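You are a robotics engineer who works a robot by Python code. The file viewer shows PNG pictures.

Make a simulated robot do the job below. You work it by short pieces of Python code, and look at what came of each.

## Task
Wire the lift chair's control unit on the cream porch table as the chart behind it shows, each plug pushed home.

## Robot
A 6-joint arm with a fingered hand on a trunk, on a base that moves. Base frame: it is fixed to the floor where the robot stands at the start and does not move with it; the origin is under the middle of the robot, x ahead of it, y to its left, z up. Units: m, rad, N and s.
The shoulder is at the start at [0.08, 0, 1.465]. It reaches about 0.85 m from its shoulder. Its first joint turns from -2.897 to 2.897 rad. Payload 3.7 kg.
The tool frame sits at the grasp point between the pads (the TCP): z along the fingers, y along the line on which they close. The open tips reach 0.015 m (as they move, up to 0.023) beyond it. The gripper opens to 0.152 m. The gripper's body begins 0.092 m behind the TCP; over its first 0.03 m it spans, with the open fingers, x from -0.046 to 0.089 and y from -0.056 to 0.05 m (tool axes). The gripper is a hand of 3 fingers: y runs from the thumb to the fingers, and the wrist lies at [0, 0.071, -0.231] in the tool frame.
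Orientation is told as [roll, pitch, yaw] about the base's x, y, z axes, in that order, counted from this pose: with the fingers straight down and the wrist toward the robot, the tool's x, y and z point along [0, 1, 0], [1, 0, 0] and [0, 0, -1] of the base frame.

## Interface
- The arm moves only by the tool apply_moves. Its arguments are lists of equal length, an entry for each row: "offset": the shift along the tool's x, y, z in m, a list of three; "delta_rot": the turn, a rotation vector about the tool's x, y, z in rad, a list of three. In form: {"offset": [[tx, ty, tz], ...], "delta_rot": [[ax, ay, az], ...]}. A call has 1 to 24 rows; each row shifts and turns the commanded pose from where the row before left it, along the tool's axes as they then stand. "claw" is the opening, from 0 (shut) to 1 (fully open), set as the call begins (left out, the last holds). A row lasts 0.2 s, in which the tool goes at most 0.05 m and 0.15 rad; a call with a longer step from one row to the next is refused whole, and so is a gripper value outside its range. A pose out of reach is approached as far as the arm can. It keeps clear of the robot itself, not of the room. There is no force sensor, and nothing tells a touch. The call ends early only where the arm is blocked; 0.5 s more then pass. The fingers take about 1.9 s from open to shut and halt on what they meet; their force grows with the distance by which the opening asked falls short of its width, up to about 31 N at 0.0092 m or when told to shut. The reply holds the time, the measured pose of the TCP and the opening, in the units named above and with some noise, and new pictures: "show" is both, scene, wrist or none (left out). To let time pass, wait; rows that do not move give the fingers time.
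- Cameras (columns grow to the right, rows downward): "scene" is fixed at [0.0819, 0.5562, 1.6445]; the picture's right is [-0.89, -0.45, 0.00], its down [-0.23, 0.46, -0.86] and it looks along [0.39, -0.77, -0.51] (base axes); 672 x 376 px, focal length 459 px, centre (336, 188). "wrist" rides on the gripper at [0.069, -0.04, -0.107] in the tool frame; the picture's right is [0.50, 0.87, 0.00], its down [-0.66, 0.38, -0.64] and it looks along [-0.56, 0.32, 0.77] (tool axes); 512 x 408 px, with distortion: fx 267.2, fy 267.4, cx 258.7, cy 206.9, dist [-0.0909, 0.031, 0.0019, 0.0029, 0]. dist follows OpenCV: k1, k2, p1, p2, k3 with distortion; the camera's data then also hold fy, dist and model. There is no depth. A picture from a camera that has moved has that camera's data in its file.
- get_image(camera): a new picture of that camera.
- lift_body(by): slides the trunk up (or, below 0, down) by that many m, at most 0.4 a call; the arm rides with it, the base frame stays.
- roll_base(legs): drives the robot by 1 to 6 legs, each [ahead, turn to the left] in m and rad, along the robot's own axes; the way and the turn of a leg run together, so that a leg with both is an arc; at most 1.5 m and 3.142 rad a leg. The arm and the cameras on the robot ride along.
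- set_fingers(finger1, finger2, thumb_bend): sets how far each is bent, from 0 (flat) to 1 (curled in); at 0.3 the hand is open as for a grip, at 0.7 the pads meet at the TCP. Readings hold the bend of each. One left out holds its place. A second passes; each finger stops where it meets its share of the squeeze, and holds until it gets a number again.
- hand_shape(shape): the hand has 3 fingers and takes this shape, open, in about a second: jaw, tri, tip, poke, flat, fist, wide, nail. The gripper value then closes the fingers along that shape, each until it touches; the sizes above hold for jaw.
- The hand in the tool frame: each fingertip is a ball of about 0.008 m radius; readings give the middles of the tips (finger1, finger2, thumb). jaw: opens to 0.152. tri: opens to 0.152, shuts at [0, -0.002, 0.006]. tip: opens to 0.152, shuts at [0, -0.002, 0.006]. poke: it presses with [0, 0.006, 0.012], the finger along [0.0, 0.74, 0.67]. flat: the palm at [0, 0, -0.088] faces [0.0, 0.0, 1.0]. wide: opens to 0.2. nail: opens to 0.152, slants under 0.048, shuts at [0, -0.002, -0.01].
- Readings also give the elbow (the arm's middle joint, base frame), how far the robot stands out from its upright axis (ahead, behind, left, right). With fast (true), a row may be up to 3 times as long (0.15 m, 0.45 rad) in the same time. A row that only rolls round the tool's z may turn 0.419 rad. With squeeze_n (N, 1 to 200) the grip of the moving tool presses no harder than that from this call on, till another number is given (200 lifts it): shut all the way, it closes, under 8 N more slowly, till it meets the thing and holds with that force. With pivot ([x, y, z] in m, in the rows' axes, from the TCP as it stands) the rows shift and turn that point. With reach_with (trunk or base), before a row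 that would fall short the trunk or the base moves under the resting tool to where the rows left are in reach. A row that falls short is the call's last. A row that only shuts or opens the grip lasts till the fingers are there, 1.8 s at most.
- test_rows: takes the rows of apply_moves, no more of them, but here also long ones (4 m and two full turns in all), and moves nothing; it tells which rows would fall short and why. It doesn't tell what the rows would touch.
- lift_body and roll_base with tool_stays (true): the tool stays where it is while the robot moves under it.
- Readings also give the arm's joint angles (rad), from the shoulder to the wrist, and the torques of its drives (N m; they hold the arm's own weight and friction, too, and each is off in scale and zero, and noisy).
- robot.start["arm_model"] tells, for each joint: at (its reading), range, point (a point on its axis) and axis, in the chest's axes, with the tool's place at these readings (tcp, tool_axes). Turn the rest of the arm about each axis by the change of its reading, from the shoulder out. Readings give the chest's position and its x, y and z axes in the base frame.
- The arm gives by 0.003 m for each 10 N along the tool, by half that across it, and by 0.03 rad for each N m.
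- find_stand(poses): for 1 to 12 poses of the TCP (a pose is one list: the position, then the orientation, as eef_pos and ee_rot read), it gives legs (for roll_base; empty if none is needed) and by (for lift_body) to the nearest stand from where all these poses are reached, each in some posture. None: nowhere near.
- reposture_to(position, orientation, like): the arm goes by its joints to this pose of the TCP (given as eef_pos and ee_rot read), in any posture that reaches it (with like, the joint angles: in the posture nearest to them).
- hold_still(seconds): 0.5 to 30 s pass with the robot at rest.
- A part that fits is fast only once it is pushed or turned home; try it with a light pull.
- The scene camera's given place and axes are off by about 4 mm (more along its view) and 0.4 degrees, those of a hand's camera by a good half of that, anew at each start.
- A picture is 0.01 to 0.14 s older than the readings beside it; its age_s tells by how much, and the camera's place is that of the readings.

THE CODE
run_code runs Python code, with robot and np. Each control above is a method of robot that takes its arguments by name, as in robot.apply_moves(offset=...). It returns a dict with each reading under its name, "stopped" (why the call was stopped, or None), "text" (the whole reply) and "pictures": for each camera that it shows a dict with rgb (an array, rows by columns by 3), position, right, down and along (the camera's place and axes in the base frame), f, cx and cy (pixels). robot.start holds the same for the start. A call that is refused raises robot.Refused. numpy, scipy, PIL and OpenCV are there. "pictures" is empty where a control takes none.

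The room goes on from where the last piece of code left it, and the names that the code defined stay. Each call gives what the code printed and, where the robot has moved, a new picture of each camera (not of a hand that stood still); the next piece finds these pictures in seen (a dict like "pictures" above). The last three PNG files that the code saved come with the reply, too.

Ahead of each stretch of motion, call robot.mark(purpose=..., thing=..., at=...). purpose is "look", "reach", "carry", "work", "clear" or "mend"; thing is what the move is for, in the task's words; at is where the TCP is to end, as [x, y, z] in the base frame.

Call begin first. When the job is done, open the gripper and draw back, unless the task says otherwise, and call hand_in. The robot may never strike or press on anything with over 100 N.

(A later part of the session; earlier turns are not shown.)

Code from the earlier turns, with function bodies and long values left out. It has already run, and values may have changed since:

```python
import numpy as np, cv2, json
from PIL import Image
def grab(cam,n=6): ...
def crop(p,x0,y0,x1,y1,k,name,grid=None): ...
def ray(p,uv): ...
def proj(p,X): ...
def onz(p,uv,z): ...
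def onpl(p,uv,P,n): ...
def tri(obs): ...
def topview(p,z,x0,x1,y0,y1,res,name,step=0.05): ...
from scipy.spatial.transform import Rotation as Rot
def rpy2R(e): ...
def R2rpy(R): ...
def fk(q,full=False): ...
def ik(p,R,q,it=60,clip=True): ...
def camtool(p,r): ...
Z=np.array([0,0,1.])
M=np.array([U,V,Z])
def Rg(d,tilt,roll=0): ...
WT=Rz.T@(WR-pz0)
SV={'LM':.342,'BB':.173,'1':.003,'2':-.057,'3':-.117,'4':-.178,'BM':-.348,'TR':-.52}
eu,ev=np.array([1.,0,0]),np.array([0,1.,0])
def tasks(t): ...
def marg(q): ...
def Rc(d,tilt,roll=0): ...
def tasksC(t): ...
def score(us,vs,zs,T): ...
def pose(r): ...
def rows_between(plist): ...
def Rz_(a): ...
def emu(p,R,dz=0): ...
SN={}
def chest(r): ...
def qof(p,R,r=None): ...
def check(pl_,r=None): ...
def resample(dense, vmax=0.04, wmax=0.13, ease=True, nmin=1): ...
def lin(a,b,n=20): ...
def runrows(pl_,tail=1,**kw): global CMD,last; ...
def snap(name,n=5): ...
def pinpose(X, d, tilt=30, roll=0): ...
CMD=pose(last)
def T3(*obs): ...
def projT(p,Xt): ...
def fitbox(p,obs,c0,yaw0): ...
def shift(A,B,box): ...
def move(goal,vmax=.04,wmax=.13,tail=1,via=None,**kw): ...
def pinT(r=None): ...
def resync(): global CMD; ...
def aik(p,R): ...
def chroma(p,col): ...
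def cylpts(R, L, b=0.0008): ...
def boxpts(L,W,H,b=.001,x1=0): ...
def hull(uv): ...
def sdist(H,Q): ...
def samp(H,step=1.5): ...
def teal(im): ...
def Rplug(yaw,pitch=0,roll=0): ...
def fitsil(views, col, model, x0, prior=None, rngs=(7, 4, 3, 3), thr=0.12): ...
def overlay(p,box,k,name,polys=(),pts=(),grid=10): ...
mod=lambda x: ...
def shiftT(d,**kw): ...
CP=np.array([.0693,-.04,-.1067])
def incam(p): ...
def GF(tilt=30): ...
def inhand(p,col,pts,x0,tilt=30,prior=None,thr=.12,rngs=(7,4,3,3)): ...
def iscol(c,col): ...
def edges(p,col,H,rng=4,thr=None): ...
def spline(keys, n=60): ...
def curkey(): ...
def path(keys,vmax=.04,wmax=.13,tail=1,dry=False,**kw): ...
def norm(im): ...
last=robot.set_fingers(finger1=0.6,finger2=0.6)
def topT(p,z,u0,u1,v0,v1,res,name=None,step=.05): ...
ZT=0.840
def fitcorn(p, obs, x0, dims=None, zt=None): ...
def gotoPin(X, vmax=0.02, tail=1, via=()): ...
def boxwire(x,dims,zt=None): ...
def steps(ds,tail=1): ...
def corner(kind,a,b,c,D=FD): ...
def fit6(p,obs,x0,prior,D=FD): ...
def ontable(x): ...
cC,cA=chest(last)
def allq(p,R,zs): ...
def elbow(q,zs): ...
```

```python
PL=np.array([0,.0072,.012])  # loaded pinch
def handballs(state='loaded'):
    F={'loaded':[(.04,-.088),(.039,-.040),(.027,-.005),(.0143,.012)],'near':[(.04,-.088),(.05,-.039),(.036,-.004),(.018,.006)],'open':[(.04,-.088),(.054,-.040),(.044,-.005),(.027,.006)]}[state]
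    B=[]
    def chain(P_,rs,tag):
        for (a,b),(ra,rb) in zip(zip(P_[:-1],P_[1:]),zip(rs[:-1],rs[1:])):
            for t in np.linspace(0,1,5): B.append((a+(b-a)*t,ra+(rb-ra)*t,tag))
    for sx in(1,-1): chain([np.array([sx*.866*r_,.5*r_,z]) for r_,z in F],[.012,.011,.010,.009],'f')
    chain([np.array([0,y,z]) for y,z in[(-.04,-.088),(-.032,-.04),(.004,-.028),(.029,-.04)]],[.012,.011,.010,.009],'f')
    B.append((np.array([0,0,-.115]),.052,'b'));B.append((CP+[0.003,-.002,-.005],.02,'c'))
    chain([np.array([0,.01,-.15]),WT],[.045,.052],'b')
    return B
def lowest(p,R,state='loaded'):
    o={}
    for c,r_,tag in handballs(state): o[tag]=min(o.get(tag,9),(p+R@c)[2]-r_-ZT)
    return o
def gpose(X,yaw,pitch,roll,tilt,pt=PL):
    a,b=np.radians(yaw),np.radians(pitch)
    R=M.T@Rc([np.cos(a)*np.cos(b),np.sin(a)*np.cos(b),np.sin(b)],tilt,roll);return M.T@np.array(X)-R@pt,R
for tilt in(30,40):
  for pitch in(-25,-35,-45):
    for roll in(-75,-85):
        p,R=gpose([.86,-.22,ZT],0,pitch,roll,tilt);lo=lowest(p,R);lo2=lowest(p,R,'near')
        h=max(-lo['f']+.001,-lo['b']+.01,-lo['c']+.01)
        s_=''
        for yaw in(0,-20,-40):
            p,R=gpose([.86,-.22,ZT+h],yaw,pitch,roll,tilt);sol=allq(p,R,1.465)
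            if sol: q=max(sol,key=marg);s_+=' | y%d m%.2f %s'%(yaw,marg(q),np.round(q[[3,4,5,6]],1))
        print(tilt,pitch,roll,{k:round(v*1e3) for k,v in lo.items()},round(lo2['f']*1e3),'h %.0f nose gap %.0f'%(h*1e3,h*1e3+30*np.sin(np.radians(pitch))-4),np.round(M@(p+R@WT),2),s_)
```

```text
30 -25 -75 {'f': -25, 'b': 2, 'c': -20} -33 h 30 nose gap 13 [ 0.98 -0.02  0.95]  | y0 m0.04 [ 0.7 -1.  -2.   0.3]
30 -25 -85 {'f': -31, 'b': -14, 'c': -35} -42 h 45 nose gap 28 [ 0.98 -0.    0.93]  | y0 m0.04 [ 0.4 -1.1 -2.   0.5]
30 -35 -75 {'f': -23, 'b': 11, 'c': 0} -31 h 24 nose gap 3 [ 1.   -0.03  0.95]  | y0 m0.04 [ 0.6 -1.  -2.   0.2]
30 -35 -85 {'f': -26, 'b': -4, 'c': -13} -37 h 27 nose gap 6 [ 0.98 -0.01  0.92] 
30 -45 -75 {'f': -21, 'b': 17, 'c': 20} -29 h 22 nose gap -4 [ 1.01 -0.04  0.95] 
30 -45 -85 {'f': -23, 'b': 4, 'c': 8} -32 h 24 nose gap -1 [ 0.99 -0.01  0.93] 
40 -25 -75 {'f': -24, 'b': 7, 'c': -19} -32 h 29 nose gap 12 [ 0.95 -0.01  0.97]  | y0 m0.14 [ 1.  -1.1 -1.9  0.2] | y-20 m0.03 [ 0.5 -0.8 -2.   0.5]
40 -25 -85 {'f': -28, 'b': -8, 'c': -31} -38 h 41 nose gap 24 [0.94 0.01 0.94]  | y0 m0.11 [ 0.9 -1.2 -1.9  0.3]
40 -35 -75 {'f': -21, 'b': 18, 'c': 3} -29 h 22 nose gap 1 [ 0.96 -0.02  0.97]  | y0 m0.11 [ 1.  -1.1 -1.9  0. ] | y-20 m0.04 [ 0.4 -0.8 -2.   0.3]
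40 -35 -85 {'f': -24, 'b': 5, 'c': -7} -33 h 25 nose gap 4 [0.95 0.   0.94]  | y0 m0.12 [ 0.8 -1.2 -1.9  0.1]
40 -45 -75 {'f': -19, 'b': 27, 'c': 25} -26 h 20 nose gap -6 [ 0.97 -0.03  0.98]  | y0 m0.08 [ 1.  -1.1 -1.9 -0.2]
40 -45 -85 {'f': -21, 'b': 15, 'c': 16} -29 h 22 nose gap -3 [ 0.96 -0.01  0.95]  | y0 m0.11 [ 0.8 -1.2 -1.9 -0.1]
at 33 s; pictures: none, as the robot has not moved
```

```python
def Rgen(Rp,az,sgn,tilt):
    # Rp: plug axes (fwd,left,up as picked); az: azimuth in the tool xy plane of the pair's middle; sgn +1: third finger behind
    t=np.radians(tilt);c=np.array([np.cos(np.radians(az)),np.sin(np.radians(az)),0])*sgn;z=np.array([0,0,1.])
    d=c*np.cos(t)+z*np.sin(t);up=c*np.sin(t)-z*np.cos(t)
    return Rp@np.array([d,np.cross(up,d),up])
def vpose(X,Rp,az,sgn,tilt):
    R=M.T@Rgen(Rp,az,sgn,tilt);pt=np.array([.0072*np.cos(np.radians(az)),.0072*np.sin(np.radians(az)),.012])
    return M.T@np.array(X)-R@pt,R
for nm,az,sgn,roll in(('D',90,-1,-88),('C2front',-30,1,-88),('C2back',-30,-1,88),('C',90,1,88)):
  for k in(('4','BM','2') if roll<0 else ('2','LM')):
    for t in(20,30,40,50):
        p,R=vpose([.977,SV[k],.891],Rplug(0,0,np.radians(roll)),az,sgn,t);s_=''
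        for zs in(1.28,1.34,1.4,1.465):
            sol=allq(p,R,zs)
            if sol: q=max(sol,key=marg);s_+=' | %.2f m%.2f e%.2f %s'%(zs,marg(q),elbow(q,zs)[2],np.round(q[[3,4,5,6]],1))
        print(nm,k,t,np.round(M@(p+R@WT),2),s_)
for nm,az,sgn in(('D',90,-1),('C2front',-30,1),('C2back',-30,-1)):
  for X,yaw in(([.78,-.5,.85],-75),([.645,-.5,.85],-90),([.69,.11,.85],90)):
    for t in(20,40):
        p,R=vpose(X,Rplug(np.radians(yaw)),az,sgn,t);s_=''
        for zs in(1.34,1.4,1.465):
            sol=allq(p,R,zs)
            if sol: q=max(sol,key=marg);s_+=' | %.2f m%.2f %s'%(zs,marg(q),np.round(q[[3,4,5,6]],1))
        print('pick',nm,X[:2],t,s_)
```

```text
]  | 1.28 m0.77 e0.94 [1.8 1.2 0.1 0.4] | 1.34 m0.66 e1.00 [1.5 0.5 0.3 1.2] | 1.40 m0.42 e1.06 [1.2 0.3 0.5 1.4] | 1.47 m-0.05 e1.13 [0.4 0.2 1.  1.5]
D BM 20 [ 0.83 -0.14  0.9 ]  | 1.28 m0.59 e0.94 [1.6 1.6 0.4 0. ] | 1.34 m0.52 e1.00 [1.3 1.  0.4 0.6] | 1.40 m0.36 e1.07 [ 0.9 -2.5 -0.6 -2.1]
D BM 30 [ 0.8  -0.17  0.9 ]  | 1.28 m0.89 e0.94 [1.7 1.5 0.1 0.1] | 1.34 m0.71 e1.00 [1.4 0.3 0.3 1.3] | 1.40 m0.43 e1.06 [1.  0.1 0.5 1.5]
D BM 40 [ 0.77 -0.2   0.9 ]  | 1.28 m0.88 e0.94 [ 1.7  1.6 -0.3 -0. ] | 1.34 m0.59 e1.00 [ 1.4 -0.8  0.4  2.4] | 1.40 m0.37 e1.06 [ 1.  -0.5  0.6  2. ]
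D BM 50 [ 0.75 -0.24  0.89]  | 1.28 m0.88 e0.94 [ 1.7  1.6 -0.6 -0. ] | 1.34 m0.94 e1.00 [ 1.4  1.9 -0.7 -0.4] | 1.40 m0.67 e1.06 [ 1.   2.2 -0.8 -0.8]
D 2 20 [0.83 0.15 0.9 ]  | 1.28 m-0.01 e0.96 [ 1.2 -1.6 -1.2 -3. ] | 1.34 m0.30 e1.03 [ 0.8 -1.7 -1.3 -2.7]
D 2 30 [0.8  0.12 0.9 ]  | 1.28 m-0.06 e0.94 [ 1.4 -1.6 -1.1 -3.1] | 1.34 m0.24 e1.01 [ 1.1 -1.7 -1.1 -2.8] | 1.40 m0.43 e1.10 [ 0.5 -1.9 -1.2 -2.3]
D 2 40 [0.77 0.09 0.9 ]  | 1.28 m0.09 e0.94 [1.6 1.6 0.9 0.1] | 1.34 m0.24 e1.00 [ 1.3 -1.8 -0.9 -2.8] | 1.40 m0.60 e1.07 [ 0.8 -2.  -1.  -2.4]
D 2 50 [0.75 0.05 0.89]  | 1.28 m0.33 e0.94 [1.7 1.5 0.6 0.1] | 1.34 m0.32 e1.00 [ 1.4 -1.9 -0.7 -2.7] | 1.40 m0.68 e1.06 [ 1.  -2.2 -0.8 -2.3]
C2front 4 20 [0.85 0.03 0.96]  | 1.28 m0.61 e0.94 [ 1.7 -0.9 -1.4  1.9] | 1.34 m0.75 e1.00 [ 1.4 -0.9 -1.3  2.1] | 1.40 m0.71 e1.07 [ 1.1 -1.  -1.1  2.3] | 1.47 m0.22 e1.16 [ 0.4 -1.3 -0.9  2.8]
C2front 4 30 [0.82 0.01 0.96]  | 1.28 m0.75 e0.94 [ 1.8 -0.8 -1.3  1.7] | 1.34 m0.90 e1.00 [ 1.6 -0.9 -1.1  1.9] | 1.40 m0.86 e1.06 [ 1.3 -1.  -1.   2.1] | 1.47 m0.47 e1.13 [ 0.8 -1.3 -0.8  2.5]
C2front 4 40 [ 0.79 -0.02  0.96]  | 1.28 m0.65 e0.94 [ 1.9 -0.7 -1.1  1.5] | 1.34 m0.88 e1.00 [ 1.7 -0.8 -0.9  1.7] | 1.40 m1.03 e1.06 [ 1.4 -1.  -0.8  2. ] | 1.47 m0.61 e1.13 [ 1.  -1.3 -0.6  2.4]
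C2front 4 50 [ 0.76 -0.06  0.96]  | 1.28 m0.56 e0.94 [ 2.  -0.5 -0.9  1.3] | 1.34 m0.80 e1.00 [ 1.8 -0.6 -0.7  1.4] | 1.40 m0.98 e1.06 [ 1.5 -0.8 -0.5  1.7] | 1.47 m0.76 e1.12 [ 1.1 -1.3 -0.4  2.2]
C2front BM 20 [ 0.85 -0.14  0.96]  | 1.28 m0.81 e0.94 [ 1.8 -0.6 -1.   1.5] | 1.34 m1.05 e1.00 [ 1.5 -0.7 -0.9  1.6] | 1.40 m1.10 e1.06 [ 1.2 -0.9 -0.7  1.9] | 1.47 m0.53 e1.14 [ 0.7 -1.4 -0.5  2.5]
C2front BM 30 [ 0.82 -0.16  0.96]  | 1.28 m0.72 e0.94 [ 1.8 -0.4 -0.9  1.2] | 1.34 m0.95 e1.00 [ 1.6 -0.5 -0.7  1.3] | 1.40 m1.14 e1.06 [ 1.3 -0.7 -0.5  1.6] | 1.47 m0.75 e1.13 [ 0.9 -1.4 -0.3  2.3]
C2front BM 40 [ 0.79 -0.19  0.96]  | 1.28 m0.66 e0.94 [ 1.9 -0.1 -0.8  0.8] | 1.34 m0.90 e1.00 [ 1.7 -0.1 -0.6  0.8] | 1.40 m1.09 e1.06 [ 1.4 -0.2 -0.4  0.9] | 1.47 m0.92 e1.13 [ 1.  -0.9 -0.1  1.6]
C2front BM 50 [ 0.76 -0.23  0.96]  | 1.28 m0.65 e0.94 [ 1.9  0.3 -0.8  0.3] | 1.34 m0.88 e1.00 [ 1.7  0.4 -0.6  0.2] | 1.40 m1.07 e1.06 [ 1.4  0.6 -0.4  0. ] | 1.47 m0.94 e1.13 [ 1.   1.3 -0.2 -0.8]
C2front 2 20 [0.85 0.15 0.96]  | 1.28 m0.43 e0.96 [ 1.4 -1.  -1.6  2.1] | 1.34 m0.57 e1.03 [ 1.1 -1.  -1.4  2.3] | 1.40 m0.42 e1.10 [ 0.7 -1.  -1.3  2.6]
C2front 2 30 [0.82 0.13 0.96]  | 1.28 m0.53 e0.95 [ 1.6 -0.9 -1.5  2. ] | 1.34 m0.67 e1.01 [ 1.3 -1.  -1.3  2.2] | 1.40 m0.60 e1.08 [ 1.  -1.  -1.2  2.4]
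C2front 2 40 [0.79 0.1  0.96]  | 1.28 m0.66 e0.94 [ 1.7 -0.9 -1.3  1.8] | 1.34 m0.80 e1.00 [ 1.5 -0.9 -1.2  2. ] | 1.40 m0.75 e1.06 [ 1.2 -1.  -1.1  2.3] | 1.47 m0.34 e1.14 [ 0.7 -1.3 -0.9  2.7]
C2front 2 50 [0.76 0.06 0.96]  | 1.28 m0.70 e0.94 [ 1.9 -0.8 -1.2  1.7] | 1.34 m0.94 e1.00 [ 1.6 -0.9 -1.   1.9] | 1.40 m0.89 e1.06 [ 1.3 -1.  -0.9  2.1] | 1.47 m0.50 e1.13 [ 0.9 -1.3 -0.8  2.5]
C2back 2 20 [ 0.93 -0.3   0.96]  | 1.28 m-0.02 e0.98 [ 1.2  0.9 -2.  -1.2] | 1.34 m0.16 e1.05 [ 0.9  0.8 -1.8 -1.4]
C2back 2 30 [ 0.89 -0.29  0.96]  | 1.28 m0.06 e0.96 [ 1.4  0.9 -1.9 -1. ] | 1.34 m0.21 e1.02 [ 1.2  0.9 -1.8 -1.2] | 1.40 m0.41 e1.10 [ 0.7  0.9 -1.6 -1.5]
C2back 2 40 [ 0.85 -0.27  0.96]  | 1.28 m0.17 e0.95 [ 1.6  1.  -1.8 -0.9] | 1.34 m0.30 e1.01 [ 1.4  0.9 -1.7 -1.1] | 1.40 m0.47 e1.08 [ 1.   0.9 -1.5 -1.3]
C2back 2 50 [ 0.82 -0.24  0.96]  | 1.28 m0.31 e0.94 [ 1.8  1.  -1.7 -0.8] | 1.34 m0.44 e1.00 [ 1.5  0.9 -1.6 -1. ] | 1.40 m0.59 e1.06 [ 1.2  1.  -1.4 -1.2] | 1.47 m0.66 e1.14 [ 0.7  1.  -1.2 -1.5]
C2back LM 20 [0.93 0.1  0.96]  | 1.28 m0.75 e0.98 [ 1.2  0.9 -1.3 -0.6] | 1.34 m0.85 e1.05 [ 0.9  1.  -1.1 -0.9]
C2back LM 30 [0.89 0.11 0.96]  | 1.28 m0.89 e0.97 [ 1.4  0.8 -1.1 -0.4] | 1.34 m1.06 e1.03 [ 1.1  0.9 -0.9 -0.6] | 1.40 m0.59 e1.11 [ 0.6  1.1 -0.8 -1. ]
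C2back LM 40 [0.85 0.13 0.96]  | 1.28 m1.05 e0.96 [ 1.5  0.6 -1.  -0.1] | 1.34 m1.17 e1.02 [ 1.2  0.7 -0.8 -0.3] | 1.40 m0.78 e1.09 [ 0.8  1.  -0.6 -0.7]
C2back LM 50 [0.82 0.16 0.96]  | 1.28 m1.05 e0.95 [ 1.5  0.4 -0.8  0.2] | 1.34 m1.22 e1.02 [ 1.3  0.5 -0.6  0. ] | 1.40 m0.86 e1.09 [ 0.9  0.8 -0.4 -0.3]
C 2 20 [ 0.95 -0.31  0.9 ]  | 1.28 m-0.32 e1.01 [ 0.7  1.2 -2.3 -0.5]
C 2 30 [ 0.91 -0.3   0.9 ]  | 1.28 m-0.23 e0.98 [ 1.   1.4 -2.2 -0.2] | 1.34 m-0.10 e1.07 [ 0.4  1.1 -2.1 -0.7]
C 2 40 [ 0.87 -0.28  0.9 ]  | 1.28 m-0.08 e0.96 [ 1.3  1.5 -2.1 -0.1] | 1.34 m-0.04 e1.03 [ 0.9  1.3 -2.  -0.4]
C 2 50 [ 0.83 -0.26  0.9 ]  | 1.28 m0.09 e0.94 [ 1.4  1.5 -1.9 -0.1] | 1.34 m0.11 e1.01 [ 1.1  1.4 -1.9 -0.3] | 1.40 m0.19 e1.09 [ 0.6  1.3 -1.8 -0.7]
C LM 20 [0.95 0.09 0.9 ]  | 1.28 m0.53 e1.00 [ 0.8  1.6 -1.5 -0.3]
C LM 30 [0.91 0.1  0.9 ]  | 1.28 m0.76 e0.98 [ 1.   1.6 -1.2 -0.2] | 1.34 m0.43 e1.07 [ 0.5  1.7 -1.3 -0.6]
C LM 40 [0.87 0.12 0.9 ]  | 1.28 m1.02 e0.96 [ 1.2  1.6 -1.  -0.1] | 1.34 m0.74 e1.04 [ 0.8  1.8 -1.  -0.5]
C LM 50 [0.83 0.14 0.9 ]  | 1.28 m1.23 e0.95 [ 1.3  1.6 -0.7 -0.1] | 1.34 m0.86 e1.02 [ 0.9  1.9 -0.8 -0.5]
pick D [0.78, -0.5] 20  | 1.34 m0.30 [ 1.8 -0.4 -0.9 -2.7] | 1.40 m0.43 [ 1.6 -0.5 -0.7 -2.6] | 1.47 m0.68 [ 1.3 -0.7 -0.5 -2.3]
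pick D [0.78, -0.5] 40  | 1.34 m0.79 [ 1.8 -1.  -0.5 -2.1] | 1.40 m1.04 [ 1.5 -1.4 -0.5 -1.7] | 1.47 m0.92 [ 1.2 -1.9 -0.5 -1.1]
pick D [0.645, -0.5] 20  | 1.34 m0.27 [ 2.  -0.4 -0.9 -2.7] | 1.40 m0.40 [ 1.8 -0.5 -0.7 -2.6] | 1.47 m0.62 [ 1.5 -0.6 -0.5 -2.4]
pick D [0.645, -0.5] 40  | 1.34 m0.65 [ 1.9 -1.  -0.5 -2.1] | 1.40 m0.90 [ 1.7 -1.4 -0.4 -1.7] | 1.47 m0.94 [ 1.3 -1.9 -0.5 -1.1]
pick D [0.69, 0.11] 20  | 1.34 m0.28 [ 2.3  0.9 -1.4  2. ] | 1.40 m0.51 [ 2.1  1.  -1.2  1.9] | 1.47 m0.76 [ 1.8  1.1 -1.1  1.6]
pick D [0.69, 0.11] 40  | 1.34 m0.45 [ 2.1  1.4 -1.6  1.6] | 1.40 m0.49 [ 1.8  1.4 -1.5  1.4] | 1.47 m0.52 [ 1.5  1.4 -1.5  1.2]
pick C2front [0.78, -0.5] 20  | 1.34 m0.75 [ 1.8  0.5 -1.2  2.1] | 1.40 m0.96 [ 1.6  0.6 -1.   2. ] | 1.47 m1.20 [ 1.3  0.7 -0.8  1.8]
pick C2front [0.78, -0.5] 40  | 1.34 m0.72 [ 1.8  0.6 -0.7  1.8] | 1.40 m0.96 [ 1.6  0.9 -0.5  1.5] | 1.47 m1.13 [ 1.3  1.3 -0.4  1. ]
pick C2front [0.645, -0.5] 20  | 1.34 m0.59 [ 2.   0.5 -1.2  2.1] | 1.40 m0.79 [ 1.8  0.6 -1.   2. ] | 1.47 m1.06 [ 1.5  0.7 -0.8  1.8]
pick C2front [0.645, -0.5] 40  | 1.34 m0.59 [ 2.   0.7 -0.7  1.7] | 1.40 m0.83 [ 1.7  0.9 -0.6  1.5] | 1.47 m0.99 [ 1.4  1.3 -0.5  1. ]
pick C2front [0.69, 0.11] 20  | 1.34 m-0.09 [ 2.2  1.  -2.1  1.3] | 1.40 m0.04 [ 2.   0.9 -2.   1.1] | 1.47 m0.20 [ 1.7  0.9 -1.8  0.9]
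pick C2front [0.69, 0.11] 40  | 1.34 m-0.13 [ 2.   1.2 -2.1  0.9] | 1.40 m-0.04 [ 1.8  1.1 -2.   0.6] | 1.47 m0.09 [ 1.5  1.  -1.9  0.4]
pick C2back [0.78, -0.5] 20  | 1.34 m-0.08 [ 1.4 -0.6 -2.1 -0.8] | 1.40 m0.11 [ 1.2 -0.5 -1.9 -0.6] | 1.47 m0.36 [ 0.8 -0.5 -1.6 -0.5]
pick C2back [0.78, -0.5] 40  | 1.34 m0.14 [ 1.7 -0.7 -1.9 -0.5] | 1.40 m0.31 [ 1.4 -0.7 -1.7 -0.4] | 1.47 m0.52 [ 1.1 -0.7 -1.5 -0.2]
pick C2back [0.645, -0.5] 20  | 1.34 m-0.15 [ 1.7 -0.6 -2.2 -0.8] | 1.40 m0.03 [ 1.5 -0.6 -2.  -0.7] | 1.47 m0.25 [ 1.2 -0.5 -1.8 -0.6]
pick C2back [0.645, -0.5] 40  | 1.34 m0.09 [ 1.9 -0.7 -1.9 -0.6] | 1.40 m0.27 [ 1.6 -0.7 -1.7 -0.4] | 1.47 m0.47 [ 1.4 -0.7 -1.5 -0.3]
pick C2back [0.69, 0.11] 20  | 1.34 m0.22 [ 2.3 -0.6 -1.8 -1.6] | 1.40 m0.42 [ 2.1 -0.5 -1.6 -1.5] | 1.47 m0.66 [ 1.9 -0.6 -1.4 -1.3]
pick C2back [0.69, 0.11] 40  | 1.34 m0.19 [ 2.4 -0.3 -1.2 -1.6] | 1.40 m0.42 [ 2.1 -0.3 -1.  -1.5] | 1.47 m0.65 [ 1.9 -0.3 -0.8 -1.4]
at 33 s; pictures: none, as the robot has not moved
```

```python
VAR={'C':(90,1,30),'T':(-30,1,42)}
def ptool(var,r_=.0082,z=.006):
    a=np.radians(VAR[var][0]);return np.array([r_*np.cos(a),r_*np.sin(a),z])
def vp(var,X,yaw,pitch=0,roll=0,pt=None):
    R=M.T@Rgen(Rplug(*np.radians([yaw,pitch,roll])),*VAR[var]);pt=ptool(var) if pt is None else pt
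    return M.T@np.array(X,float)-R@pt,R
def qnear(p,R,qref):
    c,A=chest(last);sol=aik(A.T@(p-c),A.T@R)
    return min(sol,key=lambda q:np.abs(q-qref).sum()) if sol else None
def trace(pl_):
    q=np.array(last['joint angles']);qs=[]
    for p,R in pl_:
        q=qnear(p,R,q)
        if q is None: return -9,None
        qs.append(q)
    qs=np.array(qs);return min(min(marg(q),q[3]-.3) for q in qs),qs
def jpath(a,b,n=50,lift=0):
    c,A=chest(last);qa=qnear(*a,np.array(last['joint angles']));qb=qof(*b);out=[]
    for t in np.linspace(0,1,n):
        p,R=fk(qa+(qb-qa)*t);out.append((c+A@p+Z*lift*np.sin(np.pi*t),A@R))
    out[0]=a;out[-1]=b;return out
def smooth(dense,k=8):
    Pp=np.array([p for p,R in dense]);n=len(Pp);out=[]
    for i in range(n):
        w=min(k,i,n-1-i);out.append((Pp[i-w:i+w+1].mean(0),Rot.from_matrix([R for p,R in dense[i-w:i+w+1]]).mean().as_matrix()))
    return out
g=vp('T',[.782,-.503,.895],-78)
up=(CMD[0]+M.T@np.array([-.004,0,.03]),CMD[1])
dense=smooth(lin(CMD,up,8)+jpath(up,g)[1:],5)
m,qs=trace(dense);print(m,qs[0],qs[-1]);pl_=resample(dense,.035,.14)
print([np.round(M@p,3).tolist() for p,R in pl_[::2]])
robot.mark(purpose='mend',thing='green lead plug: take it with a pinch that can roll',at=g[0].tolist())
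assert m>.1
runrows(pl_,tail=1,claw=.25)
print(last['bend'],last['fingertips'],last['shape'])
last=robot.set_fingers(finger2=1.0);print(last['bend'],last['fingertips'])
snap('e0');crop(SN['e0'],0,0,512,408,3,'a.png',20)
```

```text
0.35123953991993817 [ 0.433   0.397   0.      1.0368  0.1024 -1.5755  0.622 ] [ 0.5412 -0.0561  0.      1.452   0.9947 -0.3656  1.3909]
[[0.796, -0.49, 0.858], [0.8, -0.491, 0.882], [0.816, -0.493, 0.877], [0.824, -0.494, 0.876], [0.826, -0.495, 0.879], [0.82, -0.495, 0.884], [0.809, -0.496, 0.888], [0.793, -0.495, 0.892], [0.78, -0.493, 0.894]]
t 37.2 err mm(uvz) [-0.4 -2.4  0.5] rot deg [0.16 0.15 0.19] q [0.548, -0.052, 0.0, 1.45, 0.995, -0.377, 1.389]
[0.6, 0.6, 0.59] [[0.0235, 0.0124, 0.006], [-0.0229, 0.0137, 0.0057], [-0.0003, -0.0277, 0.0056]] jaw
[0.6, 0.91, 0.6] [[0.0235, 0.0124, 0.006], [0.0193, -0.0106, -0.0291], [0.0002, -0.0274, 0.005]]
at 38 s; pictures: scene, wrist, a.png
```

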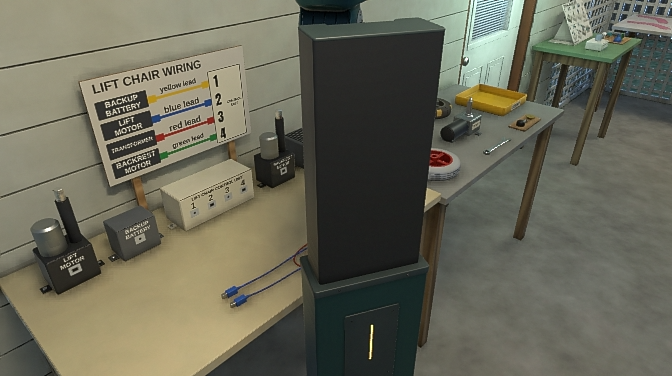

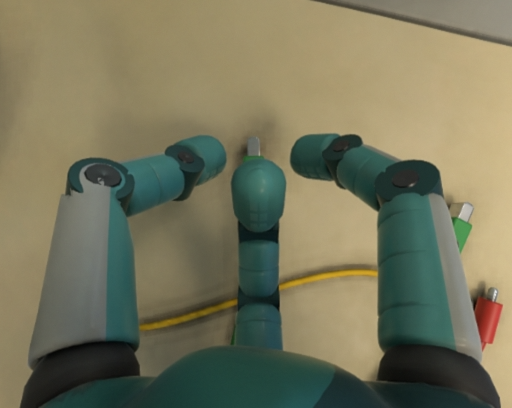

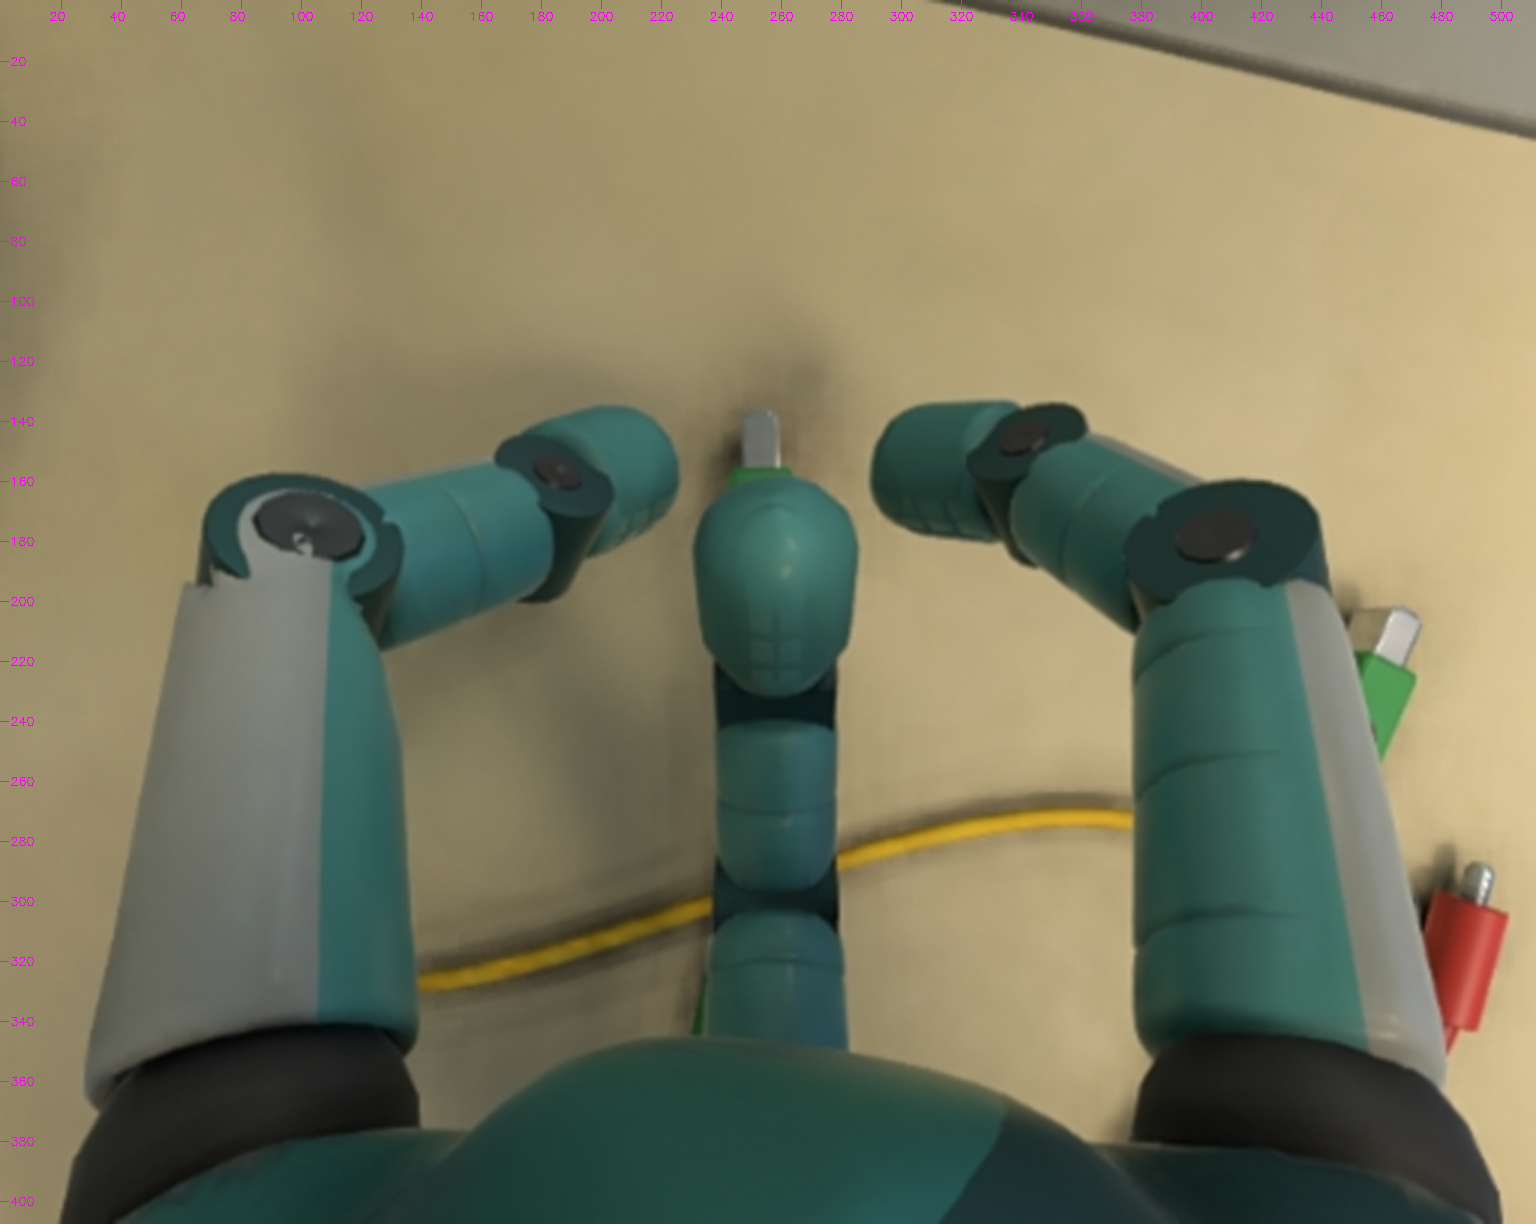

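```python
crop(SN['e0'],230,125,280,170,20,'b.png',5)
e0=SN['e0']
nf=M@onz(e0,(253.2,136.6),.854);nb=M@onz(e0,(253.4,155.6),.856);print(nf,nb,np.degrees(np.arctan2(*(nf-nb)[1::-1])))
print('width',np.linalg.norm(onz(e0,(247.4,147),.854)-onz(e0,(259.2,147),.854)))
print('g2 nose',M@onz(e0,(468,204),.854),M@onz(e0,(461,219),.856),'r1 tip',M@onz(e0,(493.5,288),.8465),M@onz(e0,(484,343),.8465))
def ptT(pt,r=None):
    p,R=pose(r or last);return M@(p+R@pt)
def goPt(pt,X,vmax=.02,tail=1,via=()):
    cur=ptT(pt);vv=[(CMD[0]+M.T@(np.array(w)-cur),CMD[1]) for w in via]
    dense=[CMD];pts=[CMD]+vv+[(CMD[0]+M.T@(np.array(X)-cur),CMD[1])]
    for a,b in zip(pts[:-1],pts[1:]): dense+=lin(a,b)[1:]
    m,qs=trace(dense[::4]);assert m>.02,m
    return runrows(resample(dense,vmax),tail=tail)
dg=np.array([np.cos(np.radians(-78)),np.sin(np.radians(-78)),0])
tgt=nb-dg*.0165;tgt[2]=.853;print(tgt,ptT(ptool('T')))
robot.mark(purpose='reach',thing='green lead plug',at=(M.T@tgt).tolist())
goPt(ptool('T'),tgt,.016,tail=2)
snap('e1');print(ptT(ptool('T')),last['joint torques'],last['fingertips'])
crop(SN['e1'],190,90,330,220,10,'a.png',10)
```

```text
[ 0.7913 -0.5331  0.854 ] [ 0.7883 -0.5203  0.856 ] -76.91815635722979
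width 0.0077179612948099965
g2 nose [ 0.6405 -0.5207  0.854 ] [ 0.6451 -0.5094  0.856 ] r1 tip [ 0.6045 -0.4683  0.8465] [ 0.6036 -0.4292  0.8465]
[ 0.7849 -0.5042  0.853 ] [ 0.7812 -0.5051  0.8954]
t 39.8 err mm(uvz) [-1.5 -1.5 -0.3] rot deg [0.13 0.28 0.11] q [0.536, 0.005, 0.0, 1.21, 1.475, -0.304, 0.881]
[ 0.7842 -0.5035  0.8523] [-0.18, 7.06, -1.94, 7.0, -0.16, -0.13, -0.05] [[0.0235, 0.0124, 0.006], [0.0185, -0.0112, -0.0474], [-0.0004, -0.0276, 0.006]]
at 40 s; pictures: scene, wrist, b.png, a.png
```

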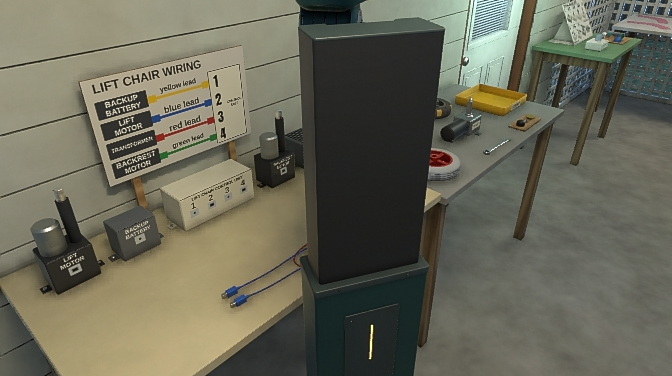

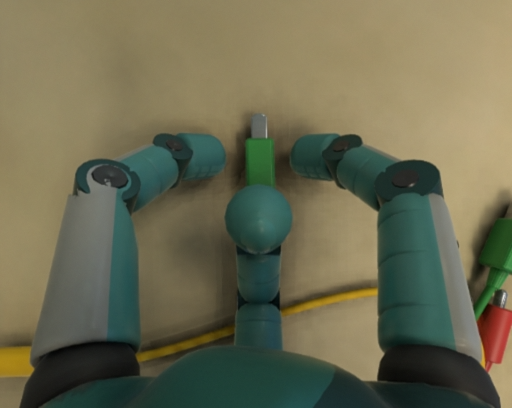

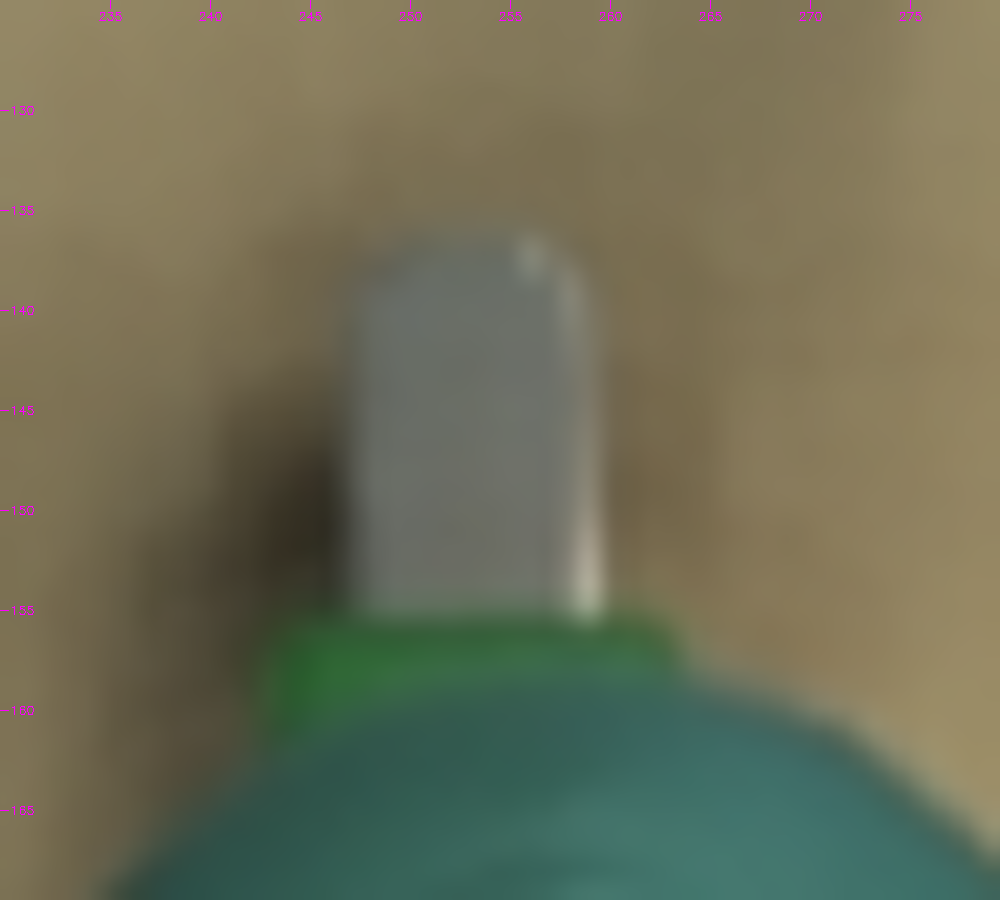

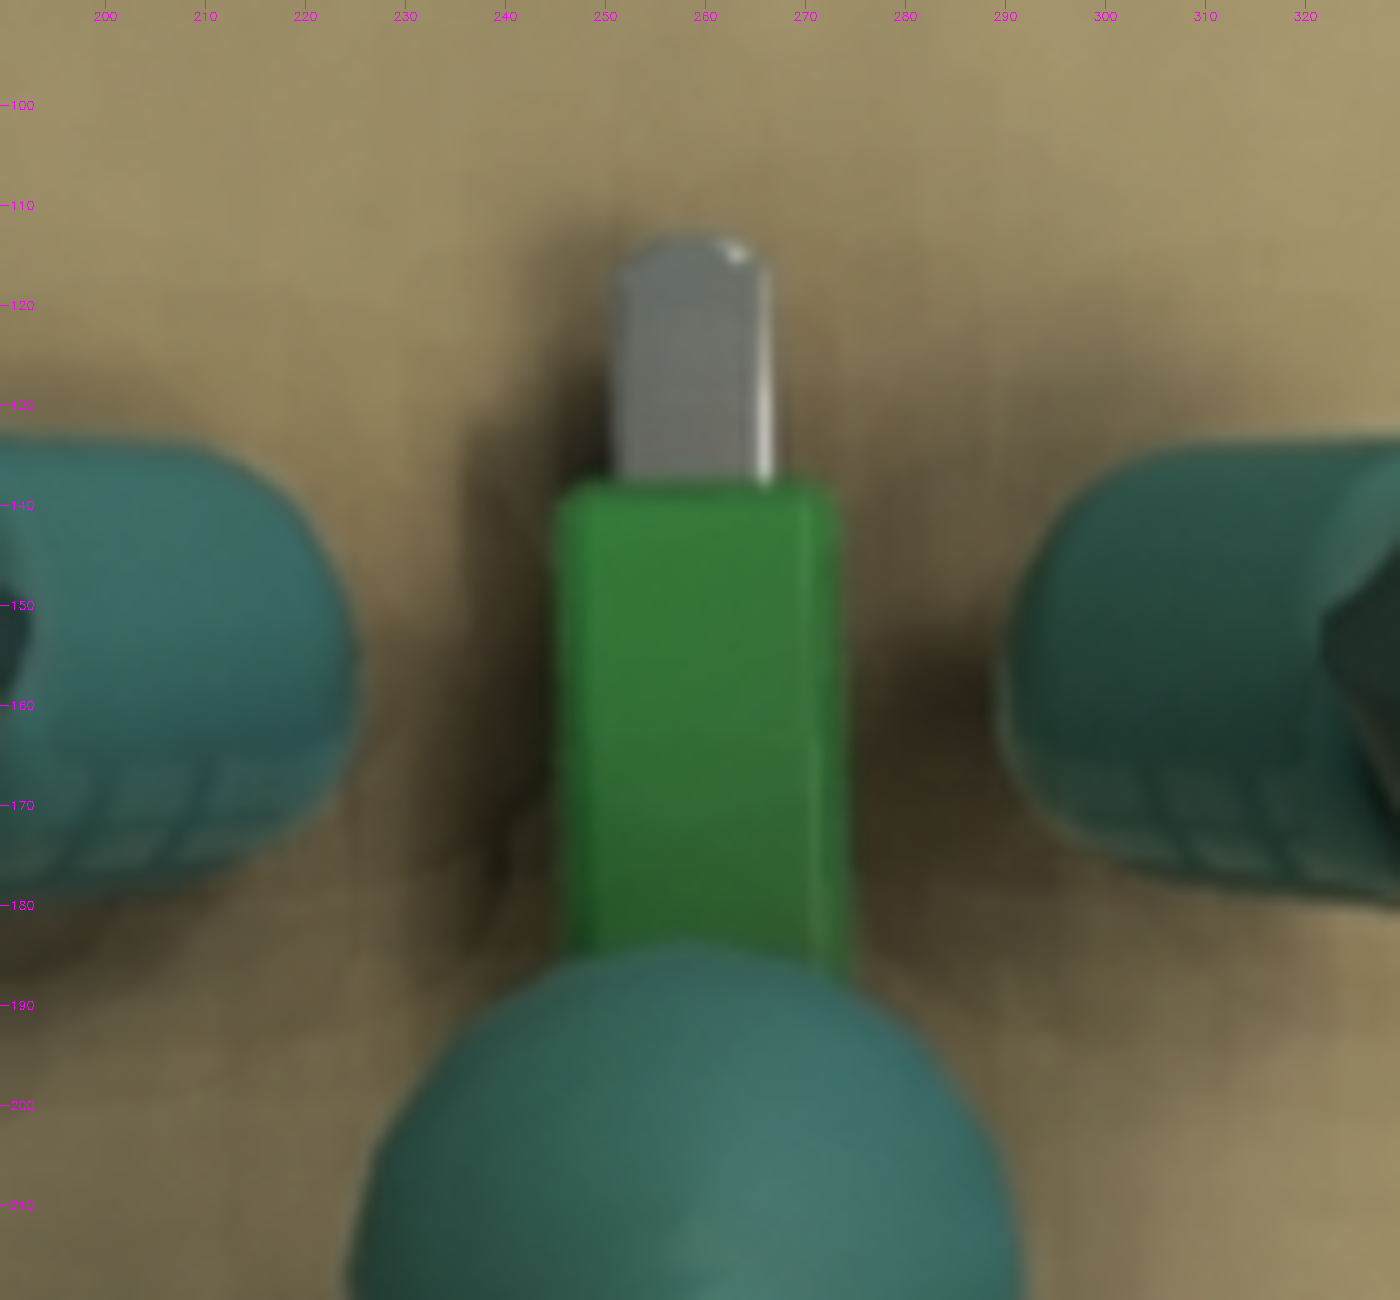

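```python
steps([[0,0,-.0012]],tail=0)
snap('e2',3);print(ptT(ptool('T')))
last=robot.set_fingers(finger1=0.7,thumb_bend=0.7)
print(last['bend'],last['fingertips'],last['joint torques'],ptT(ptool('T')))
snap('e3')
robot.mark(purpose='carry',thing='green lead plug to socket 4',at=(M.T@np.array([.975,-.178,.891])).tolist())
steps([[0,0,.008],[0,.002,.014],[0,.003,.012]],tail=1)
snap('e4');print(last['bend'],last['fingertips'],last['joint torques'])
Image.fromarray(np.hstack([cv2.resize(SN[n]['rgb'][95:205,215:305],None,fx=8,fy=8,interpolation=cv2.INTER_CUBIC) for n in('e3','e4')])).save('a.png')
```

```text
t 40.5 err mm(uvz) [-0.  -1.8 -0.6] rot deg [0.18 0.27 0.19] q [0.536, 0.01, 0.0, 1.201, 1.491, -0.304, 0.866]
[ 0.7857 -0.5038  0.8508]
[0.61, 1.0, 0.9] [[0.0189, 0.0106, 0.012], [0.0182, -0.0112, -0.0481], [0.0004, 0.0151, -0.0114]] [-0.33, 5.93, -1.93, 5.04, -0.09, -0.28, 0.14] [ 0.7858 -0.5052  0.8519]
t 42.8 err mm(uvz) [ 1.2 -0.5  0.5] rot deg [0.11 0.22 0.23] q [0.52, -0.051, 0.0, 1.41, 1.044, -0.335, 1.34]
[0.61, 1.0, 0.88] [[0.0189, 0.0106, 0.012], [0.0182, -0.0112, -0.0481], [0.0004, 0.0151, -0.0114]] [-0.08, 6.5, -1.87, 7.25, -0.05, 0.35, -0.16]
at 43 s; pictures: scene, wrist, a.png
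```

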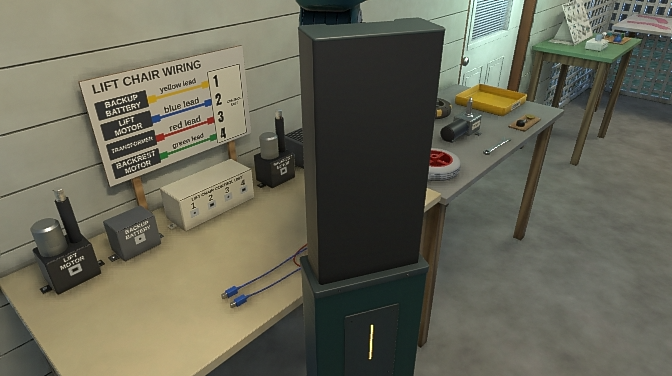

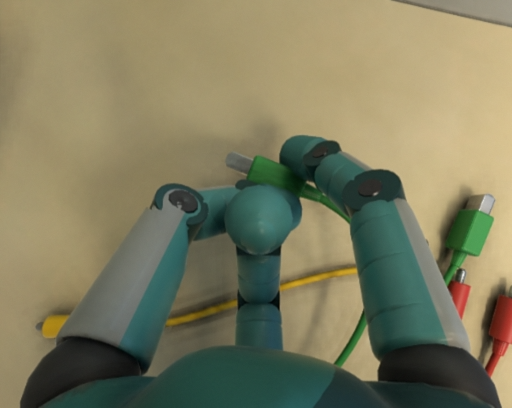

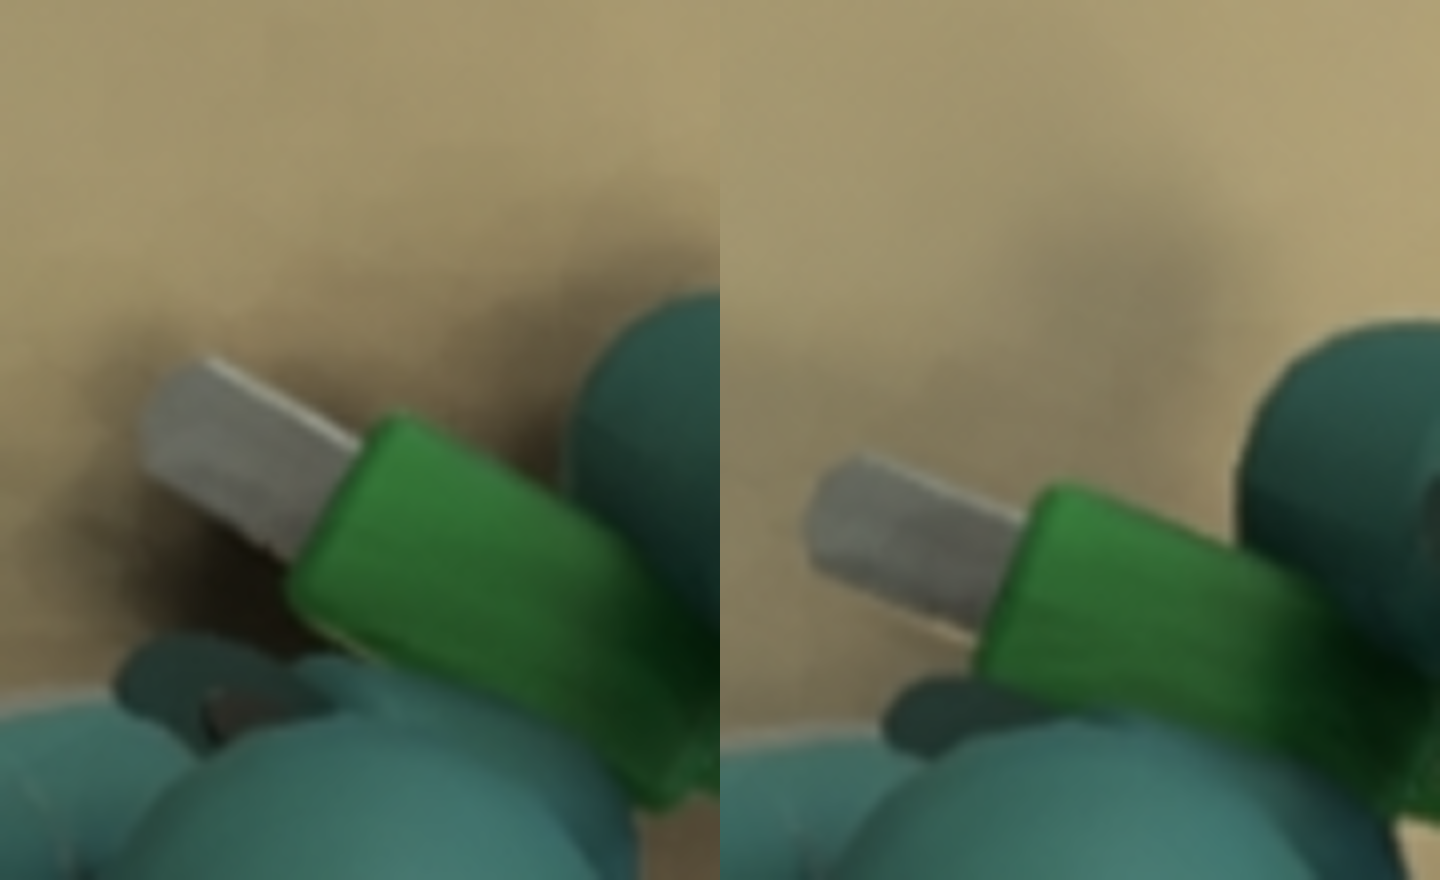

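```python
VAR['D']=(90,-1,30)
for t in(30,36,42):
  VAR['D']=(90,-1,t)
  for zs in(1.32,1.36,1.40):
    print('t',t,'zs',zs)
    for nm,(p,R) in (('pick-45',vp('D',[.79,-.5,.85],-45)),('pick-75',vp('D',[.79,-.5,.85],-75)),('arc',vp('D',[.8,-.34,.99],-30,0,-40)),('pre4',vp('D',[.93,-.178,.90],0,0,-88,PL)),('4',vp('D',[.979,-.178,.891],0,0,-88,PL)),('BM',vp('D',[.979,-.348,.891],0,0,-88,PL)),('2',vp('D',[.979,-.057,.891],0,0,-88,PL))):
        sol=allq(p,R,zs);sol.sort(key=lambda q:q[5])
        print('   ',nm,' '.join('%s m%.2f'%(np.round(q[[3,4,5,6]],2),marg(q)) for q in sol),'e%.2f'%elbow(sol[0],zs)[2] if sol else '')
```

```text
t 30 zs 1.32
    pick-45 [ 1.84  0.54 -0.75  2.59] m0.41 [ 1.84 -2.6   0.75 -0.55] m0.21 e0.98
    pick-75 [ 1.84 -0.6  -0.77 -2.53] m0.47 [1.84 2.55 0.77 0.61] m0.19 e0.98
    arc [ 2.53 -0.44 -1.03  2.76] m0.03 [ 2.53  2.7   1.03 -0.38] m-0.07 e0.98
    pre4 [ 1.61 -1.69 -0.8  -2.92] m0.08 [1.61 1.45 0.8  0.22] m0.16 e0.98
    4 [ 1.44 -1.75 -0.73 -2.86] m0.14 [1.44 1.39 0.73 0.28] m0.23 e0.98
    BM [ 1.46 -2.73 -0.18 -1.94] m0.13 [1.46 0.41 0.18 1.2 ] m0.78 e0.98
    2 [ 1.2  -1.68 -1.07 -2.87] m0.14 [1.2  1.46 1.07 0.28] m-0.11 e0.99
t 30 zs 1.36
    pick-45 [ 1.7   0.65 -0.63  2.45] m0.55 [ 1.7  -2.49  0.63 -0.69] m0.33 e1.02
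    pick-75 [ 1.7  -0.7  -0.65 -2.39] m0.61 [1.7  2.44 0.65 0.75] m0.31 e1.02
    arc [ 2.41 -0.5  -0.86  2.86] m0.14 [ 2.41  2.64  0.86 -0.28] m0.10 e1.03
    pre4 [ 1.41 -1.84 -0.83 -2.71] m0.29 [1.41 1.3  0.83 0.43] m0.13 e1.02
    4 [ 1.22 -1.93 -0.78 -2.62] m0.38 [1.22 1.21 0.78 0.52] m0.18 e1.02
    BM [ 1.25 -2.93 -0.34 -1.74] m-0.07 [1.25 0.21 0.34 1.4 ] m0.62 e1.02
    2 [ 0.93 -1.78 -1.1  -2.65] m0.36 [0.93 1.36 1.1  0.49] m-0.14 e1.03
t 30 zs 1.4
    pick-45 [ 1.54  0.81 -0.51  2.27] m0.74 [ 1.54 -2.33  0.51 -0.88] m0.45 e1.06
    pick-75 [ 1.54 -0.86 -0.54 -2.2 ] m0.80 [1.54 2.28 0.54 0.94] m0.42 e1.06
    arc [ 2.28 -0.59 -0.72  2.99] m0.01 [ 2.28  2.55  0.72 -0.15] m0.24 e1.07
    pre4 [ 1.17 -1.98 -0.89 -2.49] m0.51 [1.17 1.16 0.89 0.65] m0.07 e1.06
    4 [ 0.93 -2.1  -0.86 -2.37] m0.63 [0.93 1.04 0.86 0.77] m0.10 e1.06
    BM [ 0.97 -3.   -0.53 -1.66] m-0.14 [0.97 0.14 0.53 1.48] m0.43 e1.06
    2 [ 0.44 -1.92 -1.19 -2.31] m0.41 [0.44 1.22 1.19 0.83] m-0.23 e1.10
t 36 zs 1.32
    pick-45 [ 1.83  0.72 -0.63  2.42] m0.58 [ 1.83 -2.43  0.63 -0.72] m0.33 e0.98
    pick-75 [ 1.82 -0.77 -0.66 -2.37] m0.64 [1.82 2.37 0.66 0.78] m0.30 e0.98
    arc [ 2.53 -0.34 -0.83  2.71] m0.03 [ 2.53  2.8   0.83 -0.43] m0.03 e0.99
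    pre4 [ 1.67 -1.76 -0.65 -2.86] m0.14 [1.67 1.38 0.65 0.28] m0.31 e0.98
    4 [ 1.51 -1.83 -0.59 -2.8 ] m0.20 [1.51 1.31 0.59 0.34] m0.37 e0.98
    BM [ 1.49  2.49 -0.21 -0.89] m0.38 [ 1.49 -0.66  0.21  2.25] m0.75 e0.98
    2 [ 1.3  -1.7  -0.96 -2.87] m0.13 [1.3  1.44 0.96 0.27] m0.00 e0.98
t 36 zs 1.36
    pick-45 [ 1.68  0.89 -0.52  2.22] m0.78 [ 1.68 -2.26  0.52 -0.92] m0.44 e1.02
    pick-75 [ 1.67 -0.94 -0.56 -2.17] m0.84 [1.67 2.2  0.56 0.98] m0.40 e1.02
    arc [ 2.4  -0.42 -0.66  2.82] m0.16 [ 2.4   2.72  0.66 -0.33] m0.14 e1.03
    pre4 [ 1.47 -1.95 -0.7  -2.62] m0.38 [1.47 1.19 0.7  0.52] m0.26 e1.02
    4 [ 1.29 -2.05 -0.65 -2.53] m0.47 [1.29 1.1  0.65 0.61] m0.31 e1.02
    BM [ 1.28  2.77 -0.36 -1.19] m0.09 [ 1.28 -0.37  0.36  1.96] m0.60 e1.02
    2 [ 1.06 -1.82 -0.99 -2.66] m0.35 [1.06 1.32 0.99 0.49] m-0.03 e1.03
t 36 zs 1.4
    pick-45 [ 1.51  1.14 -0.44  1.94] m1.05 [ 1.51 -2.    0.44 -1.2 ] m0.52 e1.06
    pick-75 [ 1.5  -1.18 -0.48 -1.89] m1.06 [1.5  1.97 0.48 1.25] m0.48 e1.06
    arc [ 2.26 -0.53 -0.51  2.95] m0.05 [ 2.26  2.61  0.51 -0.19] m0.26 e1.08
    pre4 [ 1.23 -2.12 -0.77 -2.4 ] m0.60 [1.23 1.03 0.77 0.74] m0.19 e1.06
    4 [ 1.02 -2.24 -0.75 -2.28] m0.62 [1.02 0.9  0.75 0.86] m0.21 e1.06
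    BM [ 1.01  2.89 -0.54 -1.32] m-0.03 [ 1.01 -0.25  0.54  1.82] m0.42 e1.06
    2 [ 0.71 -1.96 -1.07 -2.39] m0.61 [0.71 1.18 1.07 0.75] m-0.11 e1.08
t 42 zs 1.32
    pick-45 [ 1.8   0.97 -0.52  2.17] m0.77 [ 1.8  -2.17  0.52 -0.97] m0.44 e0.98
    pick-75 [ 1.79 -1.03 -0.56 -2.12] m0.77 [1.79 2.11 0.56 1.02] m0.40 e0.98
    arc [ 2.51 -0.17 -0.62  2.59] m0.05 [ 2.51  2.97  0.62 -0.55] m-0.11 e1.00
    pre4 [ 1.71 -1.9  -0.49 -2.74] m0.26 [1.71 1.25 0.49 0.4 ] m0.47 e0.98
    4 [ 1.56 -1.97 -0.43 -2.67] m0.33 [1.56 1.17 0.43 0.47] m0.53 e0.98
    BM [ 1.5   2.03 -0.38 -0.46] m0.83 [ 1.5  -1.11  0.38  2.68] m0.32 e0.98
    2 [ 1.39 -1.73 -0.83 -2.86] m0.14 [1.39 1.41 0.83 0.28] m0.13 e0.98
t 42 zs 1.36
    pick-45 [ 1.64  1.23 -0.45  1.88] m0.92 [ 1.64 -1.91  0.45 -1.26] m0.51 e1.02
    pick-75 [ 1.63 -1.26 -0.5  -1.85] m0.93 [1.63 1.88 0.5  1.3 ] m0.46 e1.02
    arc [ 2.38 -0.23 -0.45  2.66] m0.19 [ 2.38  2.91  0.45 -0.49] m-0.05 e1.04
    pre4 [ 1.51 -2.14 -0.55 -2.46] m0.54 [1.51 1.01 0.55 0.68] m0.41 e1.02
    4 [ 1.35 -2.25 -0.51 -2.36] m0.62 [1.35 0.89 0.51 0.78] m0.45 e1.02
    BM [ 1.29  2.33 -0.47 -0.79] m0.53 [ 1.29 -0.81  0.47  2.35] m0.49 e1.02
    2 [ 1.17 -1.88 -0.88 -2.64] m0.37 [1.17 1.26 0.88 0.51] m0.08 e1.02
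t 42 zs 1.4
    pick-45 [ 1.46  1.56 -0.43  1.52] m1.11 [ 1.46 -1.58  0.43 -1.63] m0.53 e1.06
    pick-75 [ 1.45 -1.56 -0.47 -1.51] m1.11 [1.45 1.58 0.47 1.63] m0.49 e1.06
    arc [ 2.23 -0.35 -0.29  2.78] m0.22 [ 2.23  2.8   0.29 -0.36] m0.07 e1.08
    pre4 [ 1.28 -2.32 -0.66 -2.24] m0.54 [1.28 0.82 0.66 0.9 ] m0.30 e1.06
    4 [ 1.09 -2.45 -0.64 -2.12] m0.42 [1.09 0.69 0.64 1.02] m0.32 e1.06
    BM [ 1.02  2.54 -0.62 -1.03] m0.32 [ 1.02 -0.6   0.62  2.12] m0.34 e1.06
    2 [ 0.86 -2.03 -0.96 -2.39] m0.61 [0.86 1.11 0.96 0.75] m0.00 e1.07
at 43 s; pictures: none, as the robot has not moved
```

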